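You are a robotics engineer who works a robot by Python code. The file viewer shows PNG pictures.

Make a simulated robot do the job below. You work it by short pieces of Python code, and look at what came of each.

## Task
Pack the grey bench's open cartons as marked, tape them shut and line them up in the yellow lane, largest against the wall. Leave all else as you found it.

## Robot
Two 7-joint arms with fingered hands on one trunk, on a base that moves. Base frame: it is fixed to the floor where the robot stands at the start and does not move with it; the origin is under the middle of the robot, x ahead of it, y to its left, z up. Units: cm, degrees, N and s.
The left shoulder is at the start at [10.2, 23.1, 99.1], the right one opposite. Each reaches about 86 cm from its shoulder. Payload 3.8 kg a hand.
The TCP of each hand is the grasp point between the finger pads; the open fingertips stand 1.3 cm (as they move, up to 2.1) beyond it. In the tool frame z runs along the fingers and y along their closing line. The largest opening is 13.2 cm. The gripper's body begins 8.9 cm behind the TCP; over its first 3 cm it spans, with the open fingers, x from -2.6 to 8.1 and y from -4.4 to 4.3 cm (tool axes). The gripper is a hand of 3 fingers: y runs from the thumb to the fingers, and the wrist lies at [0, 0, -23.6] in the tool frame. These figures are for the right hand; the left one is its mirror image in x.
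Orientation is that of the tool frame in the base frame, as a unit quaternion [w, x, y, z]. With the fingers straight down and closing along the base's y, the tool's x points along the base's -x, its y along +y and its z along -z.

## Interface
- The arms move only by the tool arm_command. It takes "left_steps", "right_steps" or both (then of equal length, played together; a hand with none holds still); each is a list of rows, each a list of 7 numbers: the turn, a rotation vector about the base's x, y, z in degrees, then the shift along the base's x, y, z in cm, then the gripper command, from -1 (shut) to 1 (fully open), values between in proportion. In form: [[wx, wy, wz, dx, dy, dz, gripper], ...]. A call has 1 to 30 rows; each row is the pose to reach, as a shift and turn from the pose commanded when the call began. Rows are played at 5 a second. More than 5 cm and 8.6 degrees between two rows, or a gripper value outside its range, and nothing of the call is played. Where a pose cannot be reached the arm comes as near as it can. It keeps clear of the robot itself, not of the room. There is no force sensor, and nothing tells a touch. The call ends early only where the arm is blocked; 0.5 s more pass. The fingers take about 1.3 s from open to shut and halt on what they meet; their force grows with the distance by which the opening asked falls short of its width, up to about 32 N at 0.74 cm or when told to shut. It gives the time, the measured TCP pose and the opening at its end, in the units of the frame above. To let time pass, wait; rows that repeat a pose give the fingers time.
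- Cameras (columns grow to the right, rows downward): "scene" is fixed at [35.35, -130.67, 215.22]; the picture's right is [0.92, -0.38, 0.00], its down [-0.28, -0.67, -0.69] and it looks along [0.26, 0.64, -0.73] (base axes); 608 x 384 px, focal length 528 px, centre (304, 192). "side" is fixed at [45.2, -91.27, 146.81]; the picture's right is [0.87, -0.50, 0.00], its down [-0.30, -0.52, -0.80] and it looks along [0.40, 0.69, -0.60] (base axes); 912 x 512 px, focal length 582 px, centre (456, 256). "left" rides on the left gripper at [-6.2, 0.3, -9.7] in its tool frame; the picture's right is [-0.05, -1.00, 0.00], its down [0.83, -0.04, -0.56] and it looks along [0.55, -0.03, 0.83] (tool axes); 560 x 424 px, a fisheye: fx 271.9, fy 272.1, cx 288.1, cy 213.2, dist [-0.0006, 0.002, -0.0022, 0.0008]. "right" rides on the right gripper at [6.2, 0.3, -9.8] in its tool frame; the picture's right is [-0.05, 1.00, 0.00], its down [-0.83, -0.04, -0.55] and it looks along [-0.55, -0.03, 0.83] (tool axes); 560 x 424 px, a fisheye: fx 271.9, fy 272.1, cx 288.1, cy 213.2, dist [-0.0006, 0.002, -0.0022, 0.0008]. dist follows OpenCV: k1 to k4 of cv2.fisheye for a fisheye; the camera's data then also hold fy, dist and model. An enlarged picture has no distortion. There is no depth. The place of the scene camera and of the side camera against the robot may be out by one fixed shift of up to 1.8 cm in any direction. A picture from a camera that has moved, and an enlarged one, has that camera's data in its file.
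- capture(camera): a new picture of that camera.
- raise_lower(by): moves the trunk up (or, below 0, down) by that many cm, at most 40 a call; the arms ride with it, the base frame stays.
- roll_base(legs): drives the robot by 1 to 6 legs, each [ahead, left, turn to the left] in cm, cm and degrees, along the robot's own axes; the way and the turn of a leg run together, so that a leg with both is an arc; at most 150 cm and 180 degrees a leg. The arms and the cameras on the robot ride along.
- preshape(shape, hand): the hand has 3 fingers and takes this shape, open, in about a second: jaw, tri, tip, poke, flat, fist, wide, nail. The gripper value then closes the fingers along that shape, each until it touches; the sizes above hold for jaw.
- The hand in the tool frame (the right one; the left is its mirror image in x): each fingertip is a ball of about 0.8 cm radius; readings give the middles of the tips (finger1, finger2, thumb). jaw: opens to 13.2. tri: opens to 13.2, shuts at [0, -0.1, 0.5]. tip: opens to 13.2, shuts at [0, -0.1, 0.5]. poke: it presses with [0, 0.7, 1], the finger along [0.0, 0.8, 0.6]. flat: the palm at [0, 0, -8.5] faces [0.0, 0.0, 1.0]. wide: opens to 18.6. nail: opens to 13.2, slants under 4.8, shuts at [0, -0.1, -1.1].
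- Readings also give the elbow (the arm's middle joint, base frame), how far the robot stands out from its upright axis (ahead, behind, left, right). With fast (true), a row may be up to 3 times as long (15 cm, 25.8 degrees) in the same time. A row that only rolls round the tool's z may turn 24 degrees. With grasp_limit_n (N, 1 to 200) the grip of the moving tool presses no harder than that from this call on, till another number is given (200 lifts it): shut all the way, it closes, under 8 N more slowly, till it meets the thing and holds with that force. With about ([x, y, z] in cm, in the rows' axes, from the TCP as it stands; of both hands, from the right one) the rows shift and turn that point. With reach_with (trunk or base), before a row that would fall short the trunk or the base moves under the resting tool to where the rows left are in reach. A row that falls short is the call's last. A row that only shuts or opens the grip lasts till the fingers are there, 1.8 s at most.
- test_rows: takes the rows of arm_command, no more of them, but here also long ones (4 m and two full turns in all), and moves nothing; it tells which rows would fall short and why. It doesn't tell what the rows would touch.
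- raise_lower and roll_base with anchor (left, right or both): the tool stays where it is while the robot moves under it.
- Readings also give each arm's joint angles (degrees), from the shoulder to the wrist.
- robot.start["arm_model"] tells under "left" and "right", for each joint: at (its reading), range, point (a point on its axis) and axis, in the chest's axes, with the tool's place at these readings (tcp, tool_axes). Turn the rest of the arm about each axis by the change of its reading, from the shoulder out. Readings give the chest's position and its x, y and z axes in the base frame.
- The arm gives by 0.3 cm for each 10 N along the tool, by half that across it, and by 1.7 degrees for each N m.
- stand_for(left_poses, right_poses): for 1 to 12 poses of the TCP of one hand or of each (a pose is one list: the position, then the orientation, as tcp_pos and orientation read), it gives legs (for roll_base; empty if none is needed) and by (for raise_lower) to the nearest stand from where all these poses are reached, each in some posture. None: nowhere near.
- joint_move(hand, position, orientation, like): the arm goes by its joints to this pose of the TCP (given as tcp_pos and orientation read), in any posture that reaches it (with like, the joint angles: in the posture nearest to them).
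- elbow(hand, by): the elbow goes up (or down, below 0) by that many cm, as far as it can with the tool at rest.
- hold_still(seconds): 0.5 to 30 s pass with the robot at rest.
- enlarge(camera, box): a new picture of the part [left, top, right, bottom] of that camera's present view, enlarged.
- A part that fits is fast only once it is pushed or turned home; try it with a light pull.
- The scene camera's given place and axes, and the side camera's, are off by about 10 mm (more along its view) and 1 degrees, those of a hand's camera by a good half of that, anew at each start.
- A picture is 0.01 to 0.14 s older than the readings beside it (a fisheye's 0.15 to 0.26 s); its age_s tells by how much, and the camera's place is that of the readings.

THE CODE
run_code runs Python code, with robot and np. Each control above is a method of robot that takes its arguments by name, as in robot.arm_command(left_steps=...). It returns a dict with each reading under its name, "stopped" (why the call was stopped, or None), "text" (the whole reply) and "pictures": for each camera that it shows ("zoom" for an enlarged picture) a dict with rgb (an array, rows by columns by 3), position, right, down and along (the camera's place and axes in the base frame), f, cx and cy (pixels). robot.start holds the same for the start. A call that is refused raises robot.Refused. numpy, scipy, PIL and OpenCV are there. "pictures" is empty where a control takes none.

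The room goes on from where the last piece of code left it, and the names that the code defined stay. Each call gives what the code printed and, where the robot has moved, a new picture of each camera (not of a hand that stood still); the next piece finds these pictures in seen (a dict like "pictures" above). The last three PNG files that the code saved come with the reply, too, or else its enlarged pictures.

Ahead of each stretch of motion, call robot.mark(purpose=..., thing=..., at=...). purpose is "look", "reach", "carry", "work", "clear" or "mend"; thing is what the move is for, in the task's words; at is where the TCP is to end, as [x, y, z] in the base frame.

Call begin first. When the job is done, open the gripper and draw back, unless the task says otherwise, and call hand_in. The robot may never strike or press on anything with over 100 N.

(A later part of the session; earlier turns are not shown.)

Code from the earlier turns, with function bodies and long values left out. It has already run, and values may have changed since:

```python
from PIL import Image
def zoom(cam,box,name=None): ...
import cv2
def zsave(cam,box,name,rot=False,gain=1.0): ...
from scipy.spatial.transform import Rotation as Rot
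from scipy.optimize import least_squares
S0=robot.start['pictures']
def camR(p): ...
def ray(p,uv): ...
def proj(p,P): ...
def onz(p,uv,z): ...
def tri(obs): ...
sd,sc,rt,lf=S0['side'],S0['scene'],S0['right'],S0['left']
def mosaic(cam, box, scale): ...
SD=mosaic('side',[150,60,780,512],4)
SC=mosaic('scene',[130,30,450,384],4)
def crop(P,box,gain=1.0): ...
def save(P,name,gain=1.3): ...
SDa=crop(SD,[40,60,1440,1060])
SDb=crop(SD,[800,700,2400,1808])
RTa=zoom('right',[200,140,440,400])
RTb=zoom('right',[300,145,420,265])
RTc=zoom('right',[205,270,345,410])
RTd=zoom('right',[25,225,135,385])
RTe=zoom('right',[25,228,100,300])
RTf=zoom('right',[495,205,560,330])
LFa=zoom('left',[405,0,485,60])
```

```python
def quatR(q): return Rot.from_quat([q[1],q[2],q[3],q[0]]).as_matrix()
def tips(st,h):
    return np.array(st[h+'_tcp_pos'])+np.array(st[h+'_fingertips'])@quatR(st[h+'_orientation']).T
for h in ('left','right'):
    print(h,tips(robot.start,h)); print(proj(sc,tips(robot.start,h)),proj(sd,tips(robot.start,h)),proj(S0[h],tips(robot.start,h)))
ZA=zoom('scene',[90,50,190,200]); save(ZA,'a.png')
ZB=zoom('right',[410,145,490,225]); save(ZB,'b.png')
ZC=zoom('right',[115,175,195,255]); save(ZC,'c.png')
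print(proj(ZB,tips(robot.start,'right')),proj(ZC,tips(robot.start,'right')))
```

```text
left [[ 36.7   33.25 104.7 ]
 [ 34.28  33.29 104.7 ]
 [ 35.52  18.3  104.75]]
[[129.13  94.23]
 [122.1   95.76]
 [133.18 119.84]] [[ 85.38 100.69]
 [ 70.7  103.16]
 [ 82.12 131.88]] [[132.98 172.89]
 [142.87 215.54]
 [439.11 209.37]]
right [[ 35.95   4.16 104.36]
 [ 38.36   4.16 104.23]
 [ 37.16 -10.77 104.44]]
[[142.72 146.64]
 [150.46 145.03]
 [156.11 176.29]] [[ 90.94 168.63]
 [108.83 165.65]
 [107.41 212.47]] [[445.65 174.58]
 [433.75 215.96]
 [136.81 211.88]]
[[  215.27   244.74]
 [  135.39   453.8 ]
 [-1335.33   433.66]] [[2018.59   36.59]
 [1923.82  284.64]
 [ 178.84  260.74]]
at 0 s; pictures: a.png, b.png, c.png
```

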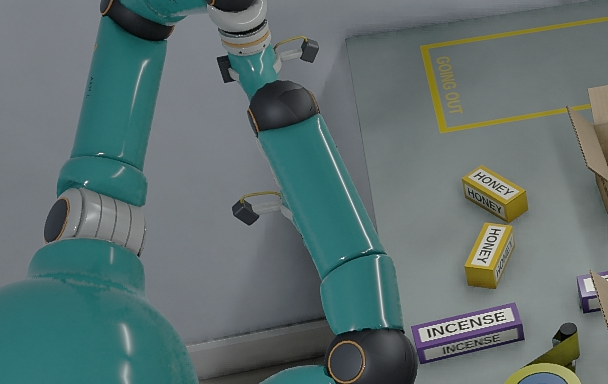

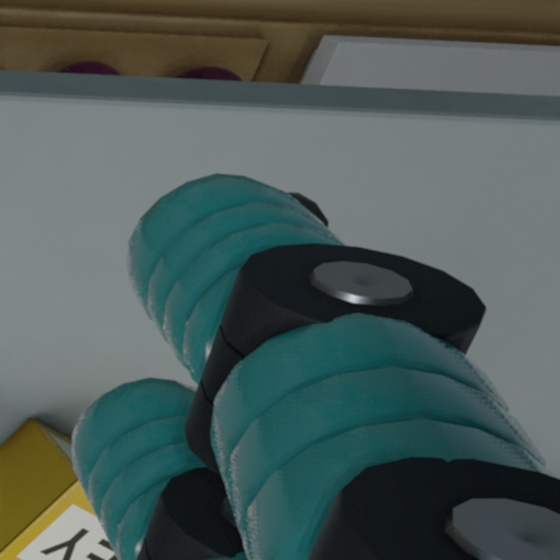

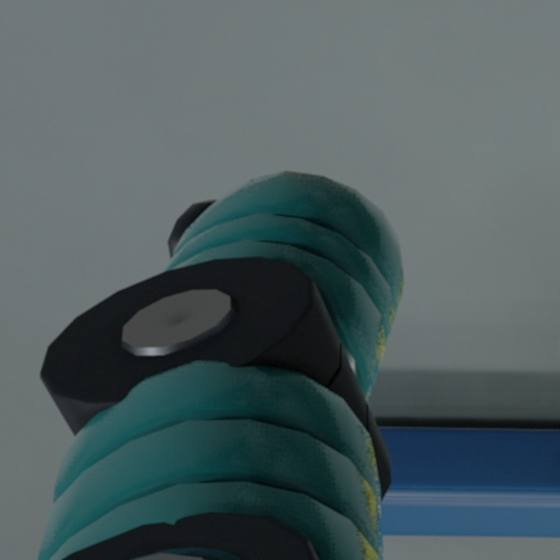

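```python
VW={'SC':(SC,'scene'),'SDa':(SDa,'side'),'SDb':(SDb,'side'),'RTb':(RTb,'right'),'RTc':(RTc,'right'),'RTe':(RTe,'right'),'RTf':(RTf,'right'),'LFa':(LFa,'left')}
OBS={
'i1_t00':dict(SDa=(150,761),SC=(217,619),RTb=(219,108),LFa=(265,434)),
'i1_t01':dict(SDa=(138,709),SC=(208,590),RTb=(361,105),LFa=(134,418)),
'i1_t10':dict(SDa=(475,679),SC=(381,584),RTb=(171,459)),
'i1_t11':dict(SDa=(455,633),SC=(371,553),RTb=(287,458)),
'i1_b00':dict(SDa=(166,815),SC=(222,647),RTb=(201,69)),
'i1_b10':dict(SDa=(485,735),SC=(383,609),RTb=(158,405)),
'i1_b01':dict(RTb=(331,67),LFa=(83,428)),
'h1_t0':dict(SDa=(309,559),SC=(292,495)),
'h1_t1':dict(SDa=(391,561),SC=(337,501),RTb=(483,434)),
'h1_t2':dict(SDa=(452,463),SC=(367,432)),
'h1_t3':dict(SDa=(374,460),SC=(322,428)),
'h1_b0':dict(SDa=(323,620),SC=(296,526),RTb=(523,298)),
'h1_b1':dict(SDa=(405,623),SC=(339,531),RTb=(446,375)),
'h2_t0':dict(SDa=(315,376),SC=(287,360)),
'h2_t1':dict(SDa=(436,420),SC=(356,397)),
'h2_t2':dict(SDa=(491,390),SC=(387,377)),
'h2_t3':dict(SDa=(372,345),SC=(318,338)),
'h2_b2':dict(SDa=(501,448),SC=(389,408)),
'I_b00':dict(SDa=(850,872),SC=(574,712),RTc=(200,43)),
'I_t00':dict(SDa=(829,674),SC=(567,621),RTc=(176,196)),
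'I_b01':dict(SDa=(775,722),RTc=(383,46)),
'I_fxm0':dict(SDa=(724,607),SC=(517,594),RTc=(168,231)),
'I_fxm1':dict(SDa=(663,475),SC=(488,503),RTc=(396,234)),
'I_fym0':dict(SDa=(856,629),SC=(574,612),RTc=(88,282)),
'I_fym1':dict(SDa=(1266,541),RTc=(122,424)),
'I_fyp0':dict(SDa=(734,404),SC=(527,457),RTc=(471,288)),
'I_fyp1':dict(SDa=(1099,337),RTc=(431,429)),
'I_fxp0':dict(SDa=(1314,478),RTc=(195,446)),
'I_fxp1':dict(SDa=(1214,367),RTc=(359,447)),
'I_t11':dict(SDa=(1135,455),RTc=(364,347)),
'c1_t01':dict(SC=(577,1044),SDb=(151,857),RTe=(440,208)),
'c1_t11':dict(SC=(652,1032),SDb=(320,808),RTe=(478,273)),
'c1_t10':dict(SC=(699,1236),RTe=(181,254)),
'c1_t00':dict(SC=(618,1250),RTe=(115,185)),
'c1_b00':dict(SC=(619,1280),RTe=(201,133)),
'C_b00':dict(SC=(773,1127),SDb=(608,1006),RTe=(457,289)),
'C_t00':dict(SC=(775,1035),SDb=(632,778),RTe=(295,458)),
'C_fxm0':dict(SC=(712,1003),SDb=(486,692),RTe=(137,519)),
'C_fxm1':dict(SC=(632,772),SDb=(231,230)),
'C_b10':dict(SC=(955,1080),SDb=(980,859)),
'C_fxp1':dict(SC=(929,707),SDb=(823,74)),
'C_fxp0':dict(SC=(1034,926),SDb=(1184,457)),
'C_fyp0':dict(SC=(679,711),SDb=(316,121)),
'C_fym0':dict(SC=(808,1049),SDb=(738,785)),
'C_fym1':dict(SC=(992,1003),SDb=(1147,634)),
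'C_t11':dict(SC=(865,763),SDb=(696,213)),
'C_t01':dict(SC=(693,801),SDb=(358,308)),
'L_b00':dict(SDa=(271,310),SC=(253,289),RTf=(249,54)),
'L_b01':dict(SDa=(233,156),SC=(221,152)),
'T_b01':dict(SDa=(45,151),SC=(106,141)),
'H_fxm1':dict(SDa=(591,154),SC=(452,247)),
'H_fyp0':dict(SDa=(646,123),SC=(484,218)),
'H_fyp1':dict(SDa=(816,99),SC=(585,202)),
'H_fym0':dict(SDa=(747,289),SC=(537,364)),
'H_fym1':dict(SDa=(937,258),SC=(643,346)),
'H_t00':dict(SDa=(731,331),SC=(527,374)),
'H_t11':dict(SDa=(846,186),SC=(599,256)),
}
CAMS=['scene','side','right','left']
CE={c:np.zeros(6) for c in CAMS}   # camera-frame error: rotvec(deg), shift(cm)
def corr(p,e):
    R=camR(p); q=dict(p)
    q['position']=np.array(p['position'])+R.T@e[3:]
    R2=Rot.from_rotvec(np.radians(e[:3])).as_matrix()@R
    q['right'],q['down'],q['along']=R2
    return q
def bundle(OBS,VW,extra=None,zb0=77.):
    names=list(OBS)
    X0=[tri([(corr(VW[v][0],CE[VW[v][1]]),uv) for v,uv in OBS[n].items()])[0] for n in names]
    def f(x):
        E={c:x[6*i:6*i+6] for i,c in enumerate(CAMS)}; zb=x[24]; X=x[25:].reshape(-1,3)
        V={v:corr(VW[v][0],E[VW[v][1]]) for v in VW}
        r=[]
        for n,P in zip(names,X):
            for v,uv in OBS[n].items():
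                r+=list((proj(V[v],P)[0]-uv)/1.5)
            if '_b' in n: r.append((P[2]-zb)/0.05)
        for c in CAMS:
            s=1. if c in('scene','side') else 0.55
            r+=list(E[c][:3]/(0.7*s)); r+=list(E[c][3:]/(np.array([.8,.8,1.3])*s))
        if extra: r+=extra(E,zb,dict(zip(names,X)))
        return np.array(r)
    x0=np.r_[np.concatenate([CE[c] for c in CAMS]),zb0,np.ravel(X0)]
    s=least_squares(f,x0,loss='soft_l1',f_scale=2)
    x=s.x
    return {c:x[6*i:6*i+6] for i,c in enumerate(CAMS)},x[24],dict(zip(names,x[25:].reshape(-1,3))),s
E,zb,PT,s=bundle(OBS,VW)
print(E,zb,np.sqrt(np.mean(s.fun**2)))
for n in PT:
    print(n,PT[n],[int(np.linalg.norm(proj(corr(VW[v][0],E[VW[v][1]]),PT[n])[0]-uv)) for v,uv in OBS[n].items()])
```

```text
{'scene': array([ 0.2 ,  0.16,  0.05,  0.46, -0.09,  0.97]), 'side': array([-0.11, -0.01,  0.49,  0.08, -0.05, -0.27]), 'right': array([ 0.29,  0.06, -0.63, -0.25,  0.03, -0.3 ]), 'left': array([ 0.1 ,  0.12,  0.02, -0.24,  0.04,  0.34])} 78.3056626750422 0.5189160224762228
i1_t00 [45.67  4.65 81.58] [0, 3, 0, 0]
i1_t01 [45.87  9.1  81.53] [0, 1, 0, 0]
i1_t10 [60.35  3.82 81.5 ] [1, 0, 1]
i1_t11 [60.65  8.34 81.39] [0, 1, 0]
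i1_b00 [45.63  4.7  78.33] [1, 0, 0]
i1_b10 [60.22  3.8  78.29] [1, 1, 1]
i1_b01 [45.9  9.1 78.3] [0, 0]
h1_t0 [55.84 17.8  81.92] [0, 1]
h1_t1 [59.44 15.43 81.99] [0, 1, 0]
h1_t2 [64.8  23.58 82.06] [0, 0]
h1_t3 [61.07 25.51 82.3 ] [0, 0]
h1_b0 [55.76 17.65 78.31] [1, 1, 1]
h1_b1 [59.37 15.36 78.3 ] [1, 0, 0]
h2_t0 [60.52 36.96 82.15] [0, 0]
h2_t1 [65.41 29.52 81.61] [0, 0]
h2_t2 [69.02 31.01 81.86] [0, 0]
h2_t3 [64.3  39.09 82.21] [0, 0]
h2_b2 [68.83 30.58 78.31] [0, 1]
I_b00 [ 71.84 -14.37  78.31] [0, 0, 0]
I_t00 [ 71.83 -14.29  89.35] [1, 1, 0]
I_b01 [73.03 -2.05 78.3 ] [0, 0]
I_fxm0 [ 67.98 -13.41  93.5 ] [1, 1, 1]
I_fxm1 [69.26 -2.22 93.49] [0, 1, 0]
I_fym0 [ 71.77 -18.1   93.96] [1, 6, 0]
I_fym1 [ 89.76 -20.22  93.8 ] [0, 0]
I_fyp0 [74.08  1.61 93.88] [0, 1, 0]
I_fyp1 [92.17 -0.36 93.81] [0, 0]
I_fxp0 [ 94.62 -16.32  93.48] [0, 0]
I_fxp1 [95.88 -5.2  93.46] [0, 0]
I_t11 [91.92 -4.43 89.14] [2, 3]
c1_t01 [ 59.9  -48.49  82.54] [0, 0, 0]
c1_t11 [ 65.41 -49.53  82.57] [1, 1, 1]
c1_t10 [ 62.45 -65.93  82.51] [1, 1]
c1_t00 [ 56.9  -64.91  82.66] [0, 0]
c1_b00 [ 56.86 -64.83  78.29] [0, 0]
C_b00 [ 71.42 -57.95  78.33] [0, 0, 1]
C_t00 [ 71.46 -57.93  90.18] [2, 1, 0]
C_fxm0 [ 66.97 -56.96  95.69] [1, 0, 0]
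C_fxm1 [ 69.09 -36.56  96.13] [0, 0]
C_b10 [ 85.54 -59.5   78.3 ] [0, 0]
C_fxp1 [ 92.17 -38.84  95.84] [1, 0]
C_fxp0 [ 89.75 -59.84  95.99] [0, 0]
C_fyp0 [ 74.78 -31.71  95.34] [0, 0]
C_fym0 [ 71.7  -62.23  94.77] [0, 0]
C_fym1 [ 84.32 -64.13  95.55] [0, 0]
C_t11 [ 87.65 -37.9   90.3 ] [0, 0]
C_t01 [ 73.99 -36.33  90.24] [0, 0]
L_b00 [60.97 54.74 78.31] [0, 0, 0]
L_b01 [63.87 81.08 78.3 ] [0, 0]
T_b01 [52.15 88.38 78.31] [0, 0]
H_fxm1 [77.37 32.99 93.74] [0, 0]
H_fyp0 [81.9  37.05 93.2 ] [0, 0]
H_fyp1 [92.04 35.87 93.15] [0, 0]
H_fym0 [79.26 13.71 93.31] [0, 0]
H_fym1 [89.2  12.33 93.34] [1, 2]
H_t00 [79.4  17.69 89.09] [0, 0]
H_t11 [92.18 32.53 88.86] [0, 0]
at 0 s; pictures: none, as the robot has not moved
```

```python
CE=E
def C(p,cam): return corr(p,CE[cam])
ang=np.radians(-6.0)
BR=np.array([[np.cos(ang),np.sin(ang),0],[-np.sin(ang),np.cos(ang),0],[0,0,1]])
def toB(P): return np.array(P)@BR.T
def fromB(P): return np.array(P,float)@BR
cSDa,cSDb,cSC=C(SDa,'side'),C(SDb,'side'),C(SC,'scene')
for n in PT: print(n,toB(PT[n]),end='; ')
print()
for nm,p,uv in [('lane far+',cSDa,(885,63)),('lane far-',cSDa,(997,192)),('bench bl',cSDa,(866,36)),('bench br',cSDb,(1553,1075)),('bench br',cSC,(1187,1200)),('front',cSC,(314,1414)),('front',cSDa,(116,999)),('c2 b',cSDa,(1329,649)),('c2 b',cSDa,(1238,669)),('c2 b',C(RTc,'right'),(504,229)),('c2 b',C(RTc,'right'),(420,227)),('i2 b',cSDa,(657,662)),('i2 b',C(RTc,'right'),(498,5)),('i2 b',C(RTc,'right'),(460,140))]:
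    print(nm,toB(onz(p,uv,zb)))
for nm,p,uv,h in [('c2 t',cSDa,(1333,577),4.25),('c2 t',C(RTc,'right'),(515,280),4.25),('c2 t',C(RTc,'right'),(502,315),4.25),('c2 t',cSDa,(1158,434),4.25),('i2 t',cSDa,(632,564),3.25),('i2 t',cSDa,(648,608),3.25),('i2 t',C(RTc,'right'),(466,180),3.25),('i2 t',C(RTc,'right'),(526,182),3.25)]:
    print(nm,toB(onz(p,uv,zb+h)))
X,e=tri([(cSC,(836,707)),(C(sd,'side'),(657,14))]);print('shelf',toB(X),e)
print('toe',onz(C(sc,'scene'),(145,372),1),onz(C(lf,'left'),(322,122),1),onz(C(lf,'left'),(368,129),1))
print('knee',tri([(C(sc,'scene'),(122,320)),(C(sd,'side'),(76,465))]), tri([(C(sc,'scene'),(122,312)),(C(lf,'left'),(405,162))]))
G1=zoom('right',[205,200,320,295]);save(G1,'a.png',1.5)
G2=crop(SD,[400,660,840,1300]);
Image.fromarray(cv2.resize(np.clip((G2['rgb']/255.)**(1/1.4)*255,0,255).astype(np.uint8),None,fx=2,fy=2,interpolation=cv2.INTER_CUBIC)).save('b.png')
```

```text
i1_t00 [44.94  9.4  81.58]; i1_t01 [44.67 13.85 81.53]; i1_t10 [59.62 10.11 81.5 ]; i1_t11 [59.45 14.63 81.39]; i1_b00 [44.88  9.44 78.33]; i1_b10 [59.5  10.08 78.29]; i1_b01 [44.7  13.85 78.3 ]; h1_t0 [53.68 23.54 81.92]; h1_t1 [57.5  21.56 81.99]; h1_t2 [61.98 30.23 82.06]; h1_t3 [58.07 31.75 82.3 ]; h1_b0 [53.61 23.39 78.31]; h1_b1 [57.44 21.49 78.3 ]; h2_t0 [56.33 43.08 82.15]; h2_t1 [61.97 36.2  81.61]; h2_t2 [65.4  38.05 81.86]; h2_t3 [59.87 45.6  82.21]; h2_b2 [65.26 37.61 78.31]; I_b00 [72.95 -6.78 78.31]; I_t00 [72.93 -6.7  89.35]; I_b01 [72.85  5.6  78.3 ]; I_fxm0 [69.01 -6.23 93.5 ]; I_fxm1 [69.11  5.03 93.49]; I_fym0 [ 73.26 -10.5   93.96]; I_fym1 [ 91.38 -10.73  93.8 ]; I_fyp0 [73.51  9.34 93.88]; I_fyp1 [91.7   9.28 93.81]; I_fxp0 [95.8  -6.34 93.48]; I_fxp1 [95.89  4.85 93.46]; I_t11 [91.88  5.2  89.14]; c1_t01 [ 64.64 -41.96  82.54]; c1_t11 [ 70.23 -42.42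  82.57]; c1_t10 [ 69.   -59.04  82.51]; c1_t00 [ 63.37 -58.6   82.66]; c1_b00 [ 63.33 -58.53  78.29]; C_b00 [ 77.09 -50.17  78.33]; C_t00 [ 77.13 -50.15  90.18]; C_fxm0 [ 72.56 -49.65  95.69]; C_fxm1 [ 72.53 -29.14  96.13]; C_b10 [ 91.29 -50.23  78.3 ]; C_fxp1 [ 95.73 -28.99  95.84]; C_fxp0 [ 95.51 -50.13  95.99]; C_fyp0 [ 77.68 -23.72  95.34]; C_fym0 [ 77.81 -54.4   94.77]; C_fym1 [ 90.56 -54.96  95.55]; C_t11 [ 91.13 -28.53  90.3 ]; C_t01 [ 77.38 -28.39  90.24]; L_b00 [54.91 60.82 78.31]; L_b01 [55.05 87.31 78.3 ]; T_b01 [42.62 93.35 78.31]; H_fxm1 [73.49 40.89 93.74]; H_fyp0 [77.58 45.41 93.2 ]; H_fyp1 [87.79 45.29 93.15]; H_fym0 [77.39 21.92 93.31]; H_fym1 [87.42 21.59 93.34]; H_t00 [77.12 25.89 89.09]; H_t11 [88.28 41.99 88.86]; 
lane far+ [104.07  86.56  78.31]
lane far- [103.99  60.18  78.31]
bench bl [104.42  92.75  78.31]
bench br [103.41 -63.97  78.31]
bench br [103.65 -64.04  78.31]
front [ 41.5  -62.11  78.31]
front [41.96 -2.65 78.31]
c2 b [100.72   0.58  78.31]
c2 b [95.67  0.78 78.31]
c2 b [95.22 17.61 78.31]
c2 b [95.13 10.49 78.31]
i2 b [68.67 12.82 78.31]
i2 b [68.68 12.84 78.31]
i2 b [83.13 12.27 78.31]
c2 t [100.84   0.81  82.56]
c2 t [95.08 17.67 82.56]
c2 t [100.8   17.56  82.56]
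c2 t [98.31 17.48 82.56]
i2 t [68.83 17.23 81.56]
i2 t [68.67 12.92 81.56]
i2 t [83.17 12.25 81.56]
i2 t [83.28 16.64 81.56]
shelf [ 74.43 -63.74 139.85] [0.1 0.1]
toe [ 10.62 -14.79   1.  ] [12.78 10.93  1.  ] [11.66 -9.79  1.  ]
knee (array([ 22.28, -40.08,  86.84]), array([5.74, 5.74])) (array([ 12.67, -10.62,  41.75]), array([0.76, 0.76]))
at 0 s; pictures: a.png, b.png
```

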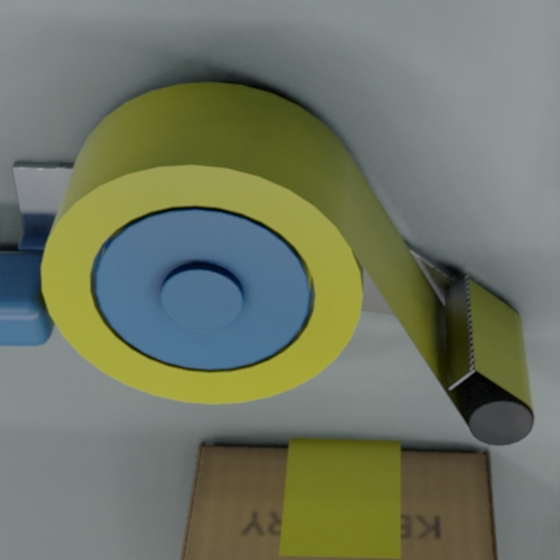

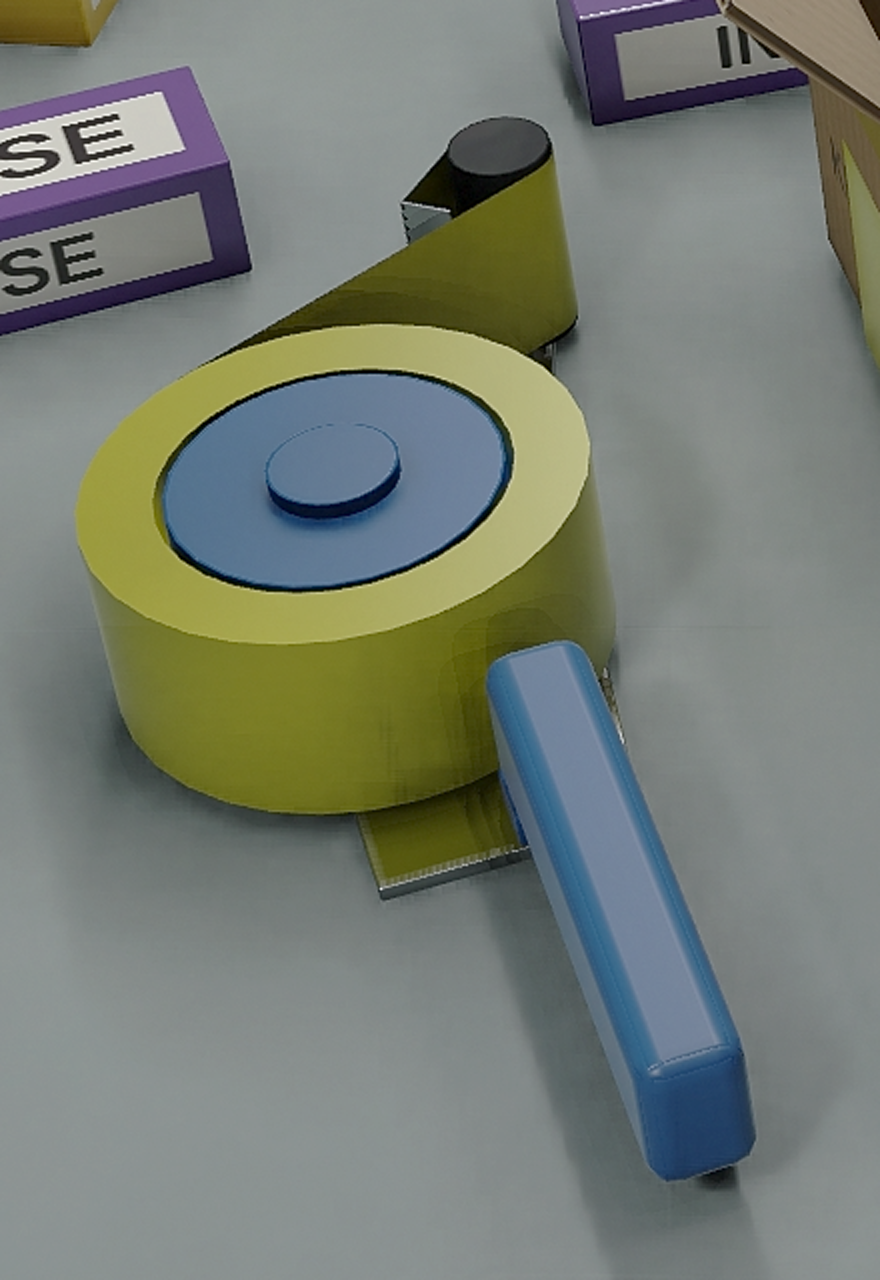

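```python
ang=np.radians(-6.35)
BR=np.array([[np.cos(ang),np.sin(ang),0],[-np.sin(ang),np.cos(ang),0],[0,0,1]])
cG1=C(G1,'right'); 
G2b=dict(G2);G2b['f']=G2['f']*2;G2b['cx']=G2['cx']*2;G2b['cy']=G2['cy']*2;cG2=C(G2b,'side')
GP={}
for nm,a,b in [('hub',(202,301),(332,465)),('roller',(501,423),(499,147)),('blade_tip',(474,371),(402,202)),('blade_root',(450,389),(451,210)),('plate',(14,163),(381,888)),('rollc',(202,285),(334,484))]:
    X,e=tri([(cG1,a),(cG2,b)]);GP[nm]=toB(X);print(nm,toB(X),e)
zt=GP['rollc'][2]
print('roll edge',[toB(onz(cG1,uv,zt)) for uv in [(41,270),(363,295),(195,165),(212,404)]])
print('roller edge',[toB(onz(cG1,uv,GP['roller'][2])) for uv in [(469,423),(533,423)]])
print('blade bottom',toB(onz(cG1,(467,276),zb+0.3)))
for nm,a,b in [('h end',(494,871),(700,1056)),('h front',(460,748),(533,650))]:
    X,e=tri([(cSC,a),(cG2,b)]);print(nm,toB(X),e)
for z in (82,82.5,83): print(z,[toB(onz(cG2,uv,z)) for uv in [(700,1056),(533,650)]],[toB(onz(cG1,uv,z)) for uv in [(0,345),(0,305),(45,335)]])
print([toB(onz(cG2,uv,z)) for uv,z in [((660,1175),79.3),((750,1150),79.3),((715,1178),78.3)]],toB(onz(cG1,(0,252),79.4)))
# kinematics
AM=robot.start['arm_model']
def chest(st): return np.array(st['chest position']),np.array(st['chest axes']).T
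def fk(h,q,full=False):
    m=AM[h];R=np.eye(3);t=np.zeros(3);pts=[];axs=[]
    for i in range(7):
        a=np.array(m['axis'][i]);p=np.array(m['point'][i])
        pts.append(R@p+t);axs.append(R@a)
        Ri=Rot.from_rotvec(a/np.linalg.norm(a)*np.radians(q[i]-m['at'][i])).as_matrix()
        t=t+R@(p-Ri@p);R=R@Ri
    P=R@np.array(m['tcp'])+t;Rt=R@np.array(m['tool_axes']).T
    return (P,Rt,np.array(pts),np.array(axs)) if full else (P,Rt)
cp,cR=chest(robot.start)
for h in ('left','right'):
    P,Rt,pts,axs=fk(h,robot.start[h+'_joint angles'],True)
    print(cp+cR@P,cR@Rt,cp+pts@cR.T,sep='\n')
print(proj(C(sc,'scene'),[[x,-0.06,z] for x,z in[(6,97),(20,97),(20,85),(25,90)]]))
```

```text
hub [59.58 -5.01 83.88] [0.03 0.03]
roller [65.3   5.47 83.65] [0.02 0.01]
blade_tip [62.81  4.31 83.56] [0.02 0.01]
blade_root [63.77  3.54 83.56] [0.01 0.01]
plate [ 58.32 -12.36  78.46] [0.07 0.07]
rollc [59.48 -5.05 83.32] [0.06 0.06]
roll edge [array([ 58.97, -10.35,  83.32]), array([59.64,  0.34, 83.32]), array([54.42, -5.05, 83.32]), array([65.11, -4.95, 83.32])]
roller edge [array([65.36,  4.33, 83.65]), array([65.26,  6.64, 83.65])]
blade bottom [62.79  4.3  78.61]
h end [ 62.03 -28.66  88.01] [0.14 0.14]
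h front [ 62.25 -12.46  83.89] [0.04 0.04]
82 [array([ 62.89, -22.9 ,  82.  ]), array([ 62.45, -10.32,  82.  ])] [array([ 63.8 , -12.68,  82.  ]), array([ 61.84, -12.42,  82.  ]), array([ 63.23, -11.01,  82.  ])]
82.5 [array([ 62.83, -23.39,  82.5 ]), array([ 62.39, -10.9 ,  82.5 ])] [array([ 63.3 , -12.48,  82.5 ]), array([ 61.37, -12.23,  82.5 ]), array([ 62.74, -10.83,  82.5 ])]
83 [array([ 62.76, -23.87,  83.  ]), array([ 62.33, -11.49,  83.  ])] [array([ 62.8 , -12.29,  83.  ]), array([ 60.9 , -12.03,  83.  ]), array([ 62.25, -10.66,  83.  ])]
[array([ 61.77, -23.02,  79.3 ]), array([ 63.51, -23.06,  79.3 ]), array([ 62.83, -22.57,  78.3 ])] [ 61.65 -13.07  79.4 ]
[ 35.57  25.84 105.17]
[[-1. -0. -0.]
 [-0.  1.  0.]
 [ 0.  0. -1.]]
[[  7.73  17.33  96.05]
 [ 10.22  23.04  99.04]
 [ 13.51  31.2  103.04]
 [ 22.85  48.66 114.27]
 [ 27.98  42.5  120.19]
 [ 35.59  25.83 128.8 ]
 [ 35.58  25.83 123.29]]
[ 37.06  -3.27 104.79]
[[-1. -0. -0.]
 [-0.  1. -0.]
 [ 0. -0. -1.]]
[[  7.73 -17.45  96.05]
 [ 10.65 -23.24  98.41]
 [ 18.9  -25.9  102.71]
 [ 38.2  -29.57 114.23]
 [ 39.53 -21.42 119.81]
 [ 37.07  -3.27 128.42]
 [ 37.07  -3.27 122.92]]
[[ 50.96 196.38]
 [ 98.21 183.82]
 [108.67 209.36]
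 [120.28 194.7 ]]
at 0 s; pictures: none, as the robot has not moved
```

```python
ST=robot.start
def upd(r):
    global ST
    ST=r
    if r.get('stopped'): print('STOPPED:',r['stopped'])
    return r
def pose(h,st=None):
    st=st or ST
    return toB(st[h+'_tcp_pos']),BR@quatR(st[h+'_orientation'])
def show(st=None):
    st=st or ST
    for h in ('left','right'):
        P,R=pose(h,st)
        print(h,'P',P,'x',R[:,0],'z',R[:,2],'w',st[h+'_width'],'q',st[h+'_joint angles'],'elb',toB(st[h+'_elbow']))
    b=st['robot x, y, heading']
    print('base',toB([b[0],b[1],0])[:2],round(b[2]+6.35,2),'chest',toB(st['chest position']),st['chest axes'][0],'trunk',st['trunk travel left (down, up)'],'t',st['clock'],'out',st['stands out'])
def mark(purpose,thing,at): robot.mark(purpose=purpose,thing=thing,at=[round(float(x),1) for x in fromB(at)])
mark('reach','incense box',[52,12,81])
upd(robot.raise_lower(by=12,anchor='both'));show()
print(ST['text'])
```

```text
left P [ 32.44  29.7  105.05] x [-0.99 -0.11  0.  ] z [ 0.  0. -1.] w 13.21 q [152.4, 96.1, -96.3, 127.0, -56.6, 96.3, -28.7] elb [ 13.67  52.25 124.1 ]
right P [ 37.25   0.89 104.79] x [-0.99 -0.11  0.  ] z [-0. -0. -1.] w 13.19 q [128.5, 49.7, -61.4, 112.1, 115.5, -101.8, 6.1] elb [ 40.59 -27.72 121.1 ]
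base [-0.18 -0.08] 6.45 chest [  3.7    0.47 108.57] [0.9026, 0.0, -0.4305] trunk [-38.8, 9.4] t 2.5 out [45.0, 28.0, 57.6, 38.5]
clock: 2.5
left_tcp_pos: [35.53, 25.93, 105.05]
left_orientation: [0.0, 0.0, 1.0, 0.0]
left_width: 13.21
left_shape: jaw
left_fingertips: [[-1.22, 7.4, 0.45], [1.2, 7.44, 0.45], [-0.04, -7.55, 0.4]]
left_joint angles: [152.4, 96.1, -96.3, 127.0, -56.6, 96.3, -28.7]
left_elbow: [19.37, 50.42, 124.1]
right_tcp_pos: [37.12, -3.24, 104.79]
right_orientation: [-0.001, 0.0, 1.0, 0.0]
right_width: 13.19
right_shape: jaw
right_fingertips: [[1.16, 7.42, 0.47], [-1.25, 7.42, 0.6], [-0.08, -7.51, 0.39]]
right_joint angles: [128.5, 49.7, -61.4, 112.1, 115.5, -101.8, 6.1]
right_elbow: [37.28, -32.04, 121.1]
trunk travel left (down, up): [-38.8, 9.4]
robot x, y, heading: [-0.19, -0.06, 0.1]
stands out: [45.0, 28.0, 57.6, 38.5]
chest position: [3.73, 0.06, 108.57]
chest axes: [[0.9026, 0.0, -0.4305], [0.0, 1.0, 0.0], [0.4305, 0.0, 0.9026]]
at 3 s; pictures: scene, side
```

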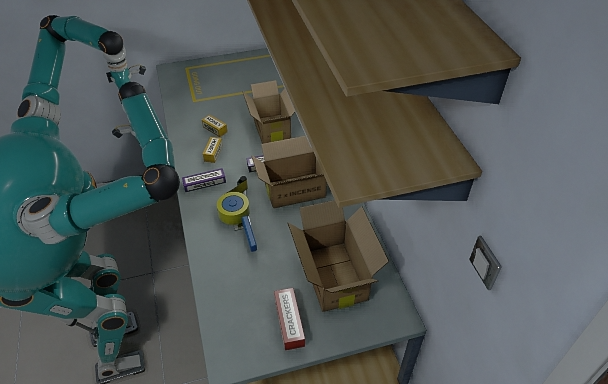

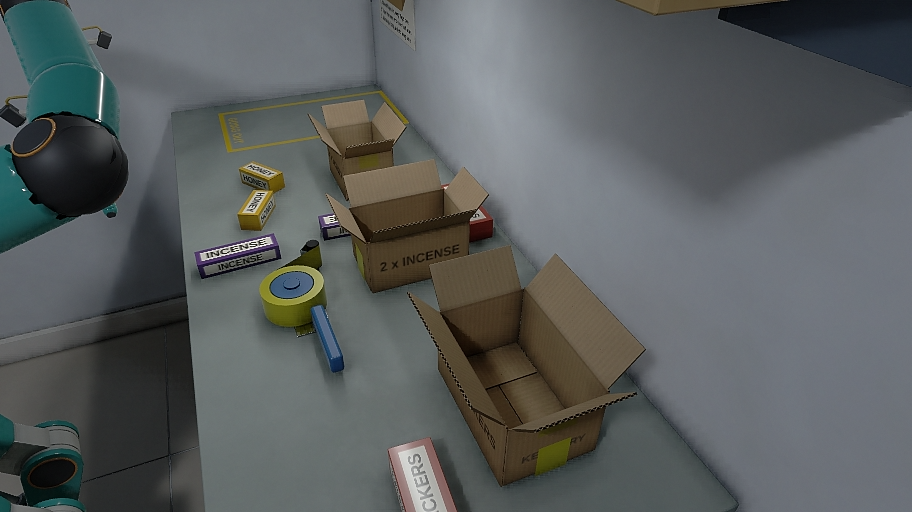

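```python
def cap(cam): return robot.capture(camera=cam)['pictures'][cam]
L1=cap('left');R1=cap('right')
im=L1['rgb'].copy()
cl=C(L1,'left')
for x in (10,15,20,25):
  for z in (70,80,90,100,110):
    uv=proj(cl,[x,0,z])[0]; cv2.circle(im,(int(uv[0]),int(uv[1])),2,(255,0,0) if x%10==0 else (255,255,0),-1)
save(cv2.resize(im,None,fx=2,fy=2),'a.png')
im=R1['rgb'].copy()
for uv in proj(C(R1,'right'),tips(ST,'right')): cv2.circle(im,(int(uv[0]),int(uv[1])),2,(255,0,0),-1)
save(cv2.resize(im,None,fx=2,fy=2),'b.png')
Z=zoom('scene',[0,110,220,384]);im=Z['rgb'].copy()
for x in (10,15,20,25):
  for z in (70,80,90,100,110):
    uv=proj(C(Z,'scene'),[x,0,z])[0]; cv2.circle(im,(int(uv[0]),int(uv[1])),2,(255,0,0) if x%10==0 else (255,255,0),-1)
save(cv2.resize(im,None,fx=2,fy=2),'c.png')
```

```text
at 3 s; pictures: a.png, b.png, c.png
```

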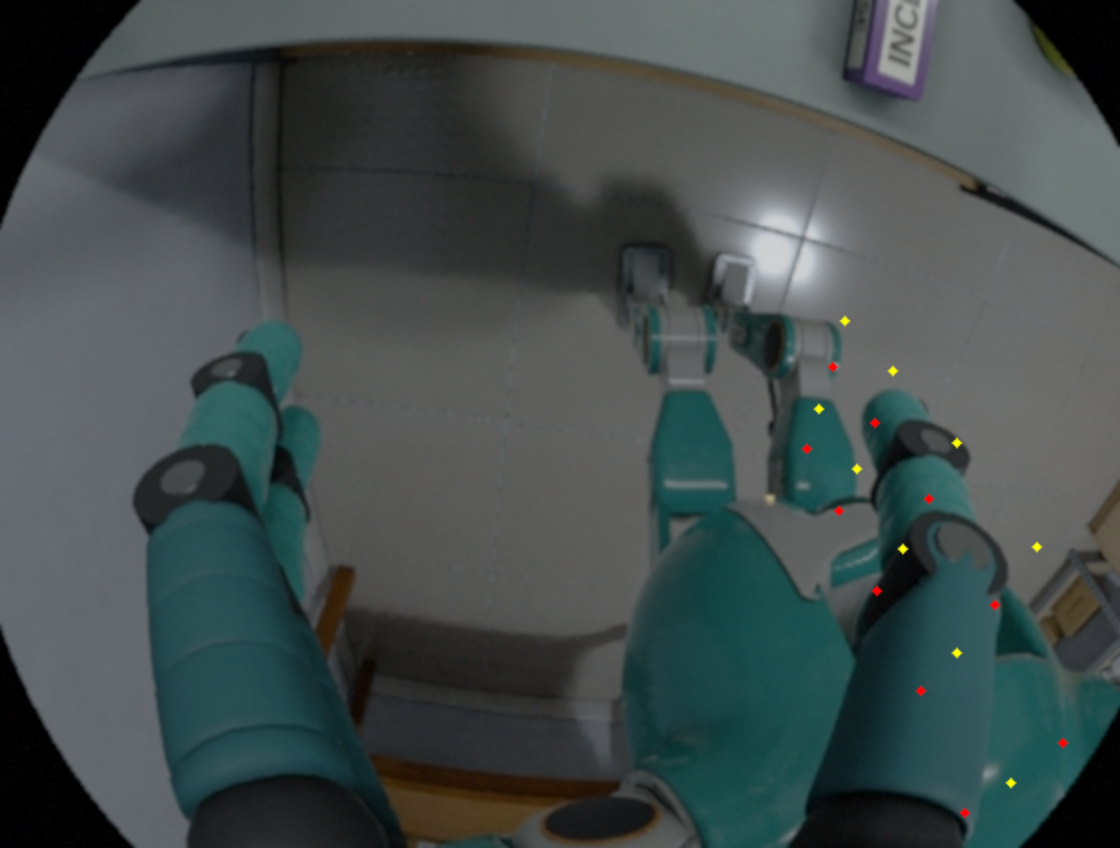

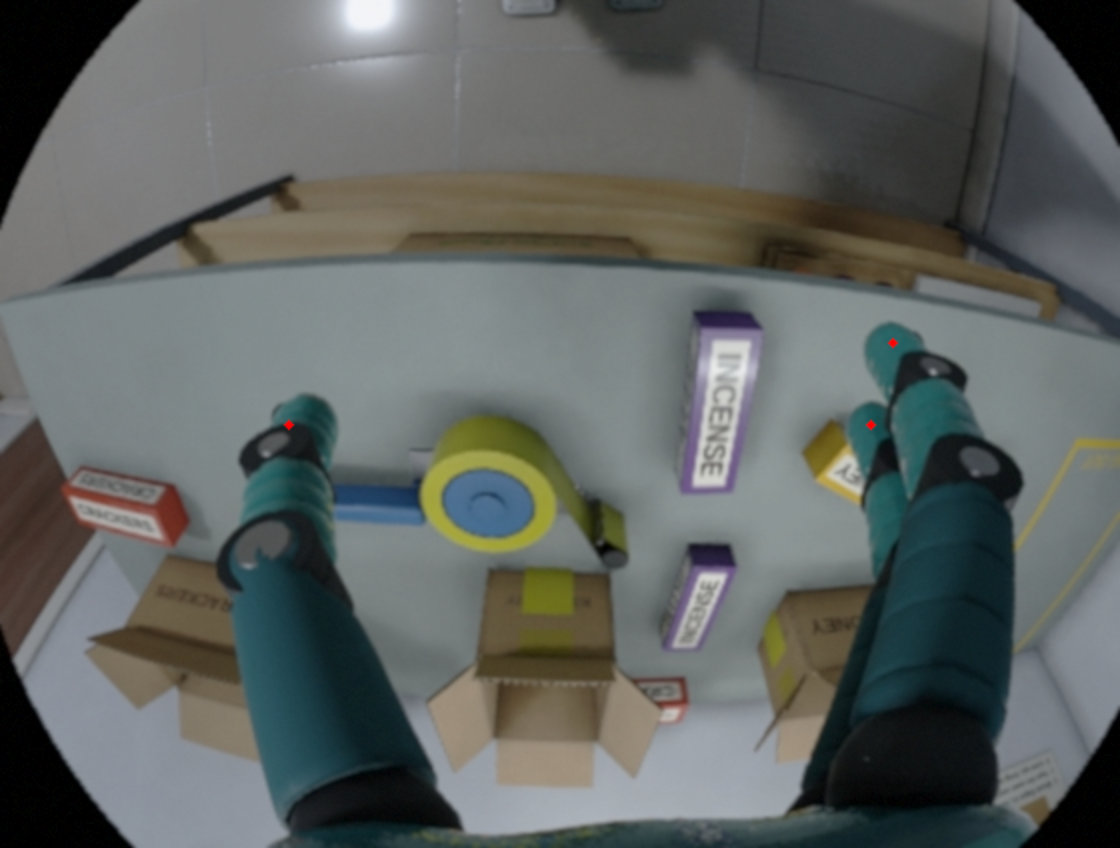

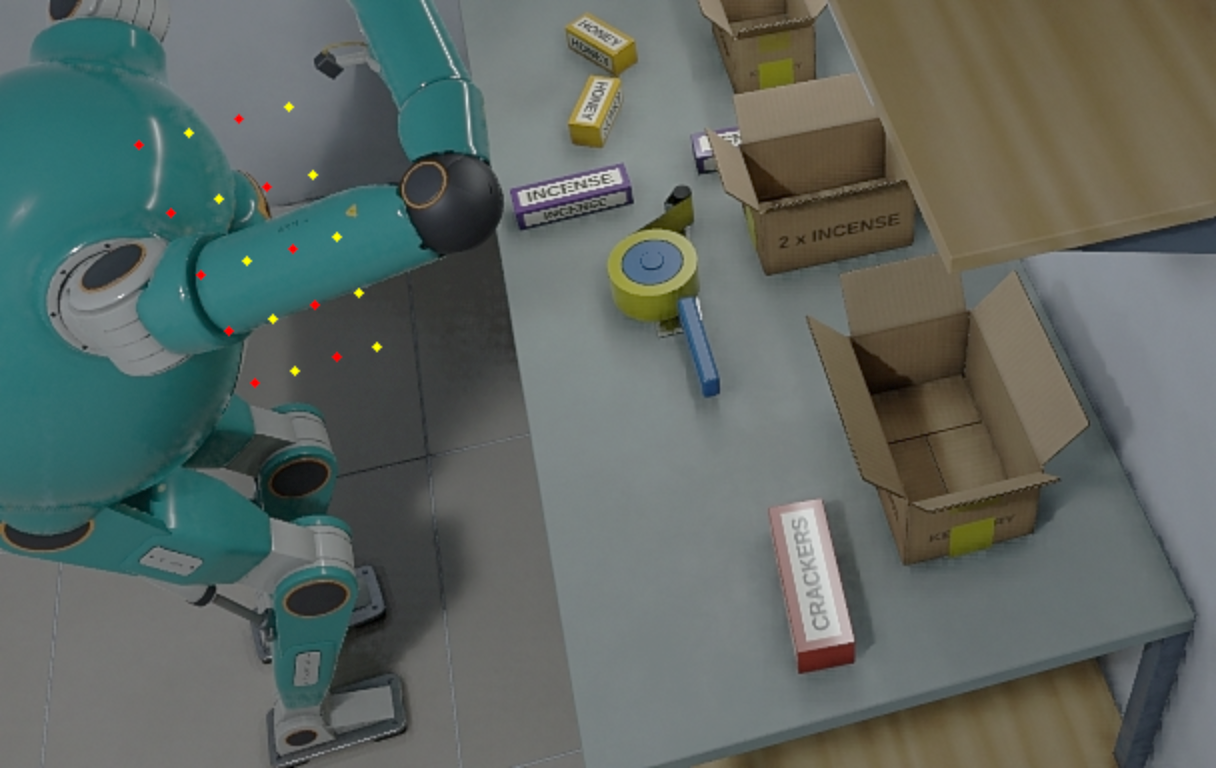

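```python
def leg_to(u,v,hd=0.):
    b=ST['robot x, y, heading']; T=fromB([u,v,0])[:2]-np.array(b[:2]); d=hd-6.35-b[2]
    a=np.radians(b[2]+d/2); s=np.sinc(d/360.)
    return [float((np.cos(a)*T[0]+np.sin(a)*T[1])/s),float((-np.sin(a)*T[0]+np.cos(a)*T[1])/s),float(d)]
PIC={'s0':dict(S0),'s1':{'left':L1,'right':R1}}
l=leg_to(21,8);print(l)
upd(robot.roll_base(legs=[l]));show()
```

```text
[21.614657863220895, 6.879831066984944, -6.449999999999999]
STOPPED: stopped in leg 1: the robot was blocked (the scanner: something stands in the base's way); the commanded pose is now the measured one
left P [ 51.01  33.05 105.18] x [-1.   -0.02  0.  ] z [ 0.  0. -1.] w 13.21 q [152.5, 96.1, -96.2, 127.0, -56.6, 96.3, -28.6] elb [ 34.09  57.45 123.98]
right P [ 53.16   4.12 104.84] x [-1.   -0.02 -0.  ] z [ 0.  0. -1.] w 13.19 q [128.6, 49.7, -61.4, 112.1, 115.5, -101.8, 6.2] elb [ 54.34 -24.86 120.8 ]
base [15.71  6.42] 1.35 chest [ 19.79   6.5  108.68] [0.8992, -0.0794, -0.4304] trunk [-38.7, 9.5] t 8.3 out [45.0, 28.0, 57.6, 38.5]
at 8 s; pictures: scene, right, left, side
```

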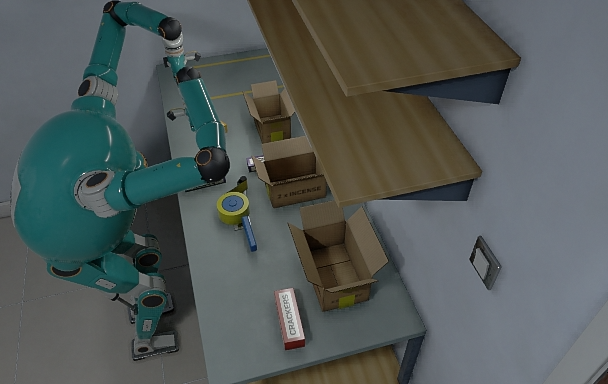

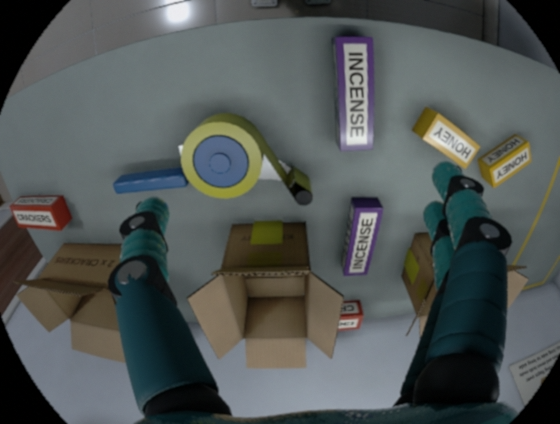

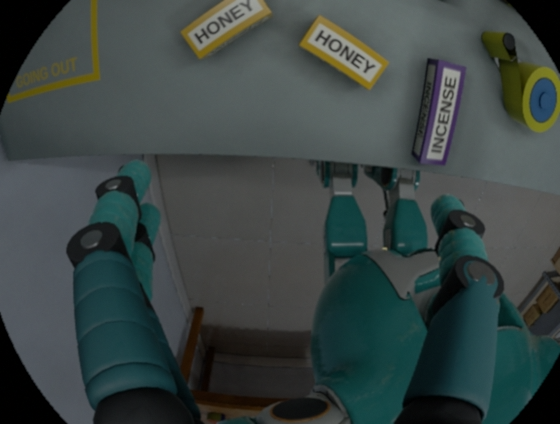

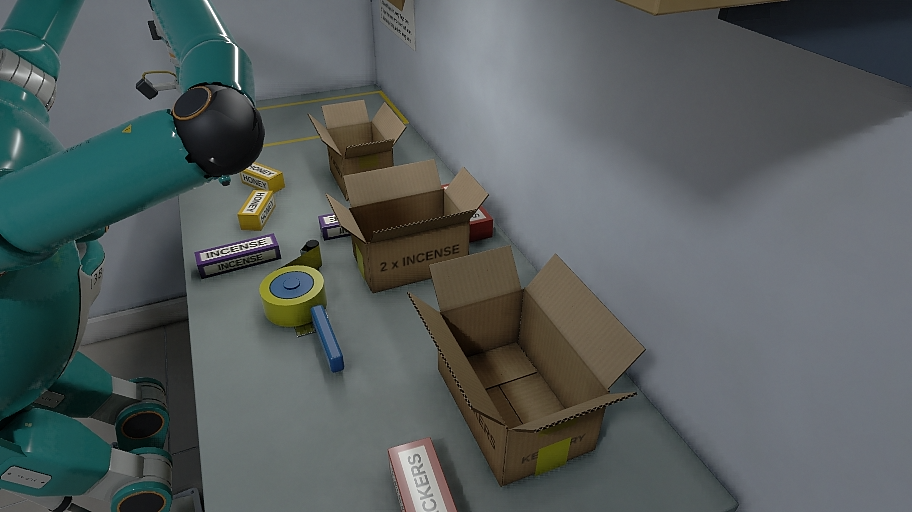

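```python
PIC['s2']=dict(seen)
R2a=zoom('right',[10,185,130,365]);save(R2a,'a.png',1.6)
R2b=zoom('right',[320,25,490,185]);save(R2b,'b.png',1.3)
R2c=zoom('right',[185,185,390,375]);save(R2c,'c.png',1.4)
```

```text
at 8 s; pictures: a.png, b.png, c.png
```

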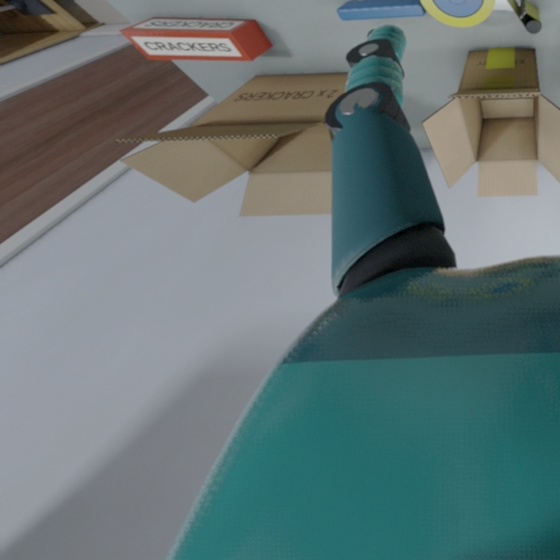

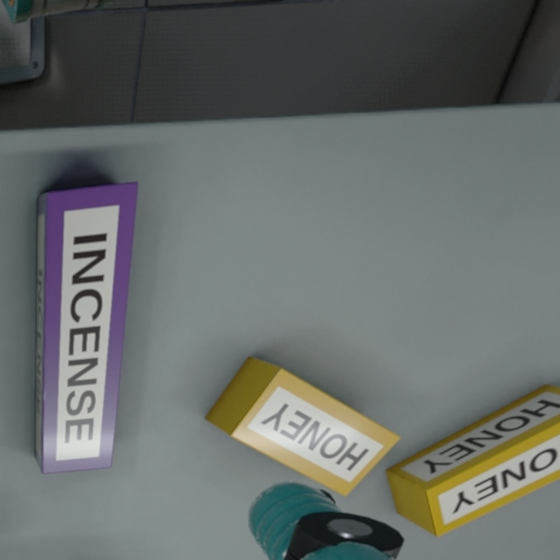

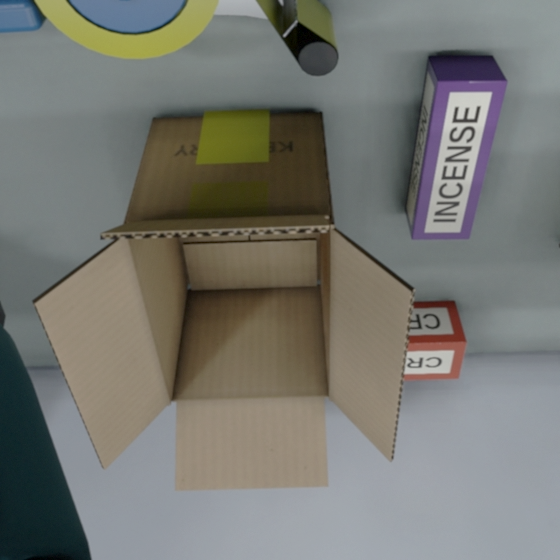

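```python
L2a=zoom('left',[170,0,400,130]);save(L2a,'a.png',1.3)
L2b=zoom('left',[395,20,560,175]);save(L2b,'b.png',1.3)
R2d=zoom('right',[105,100,325,215]);save(R2d,'c.png',1.4)
```

```text
at 8 s; pictures: a.png, b.png, c.png
```

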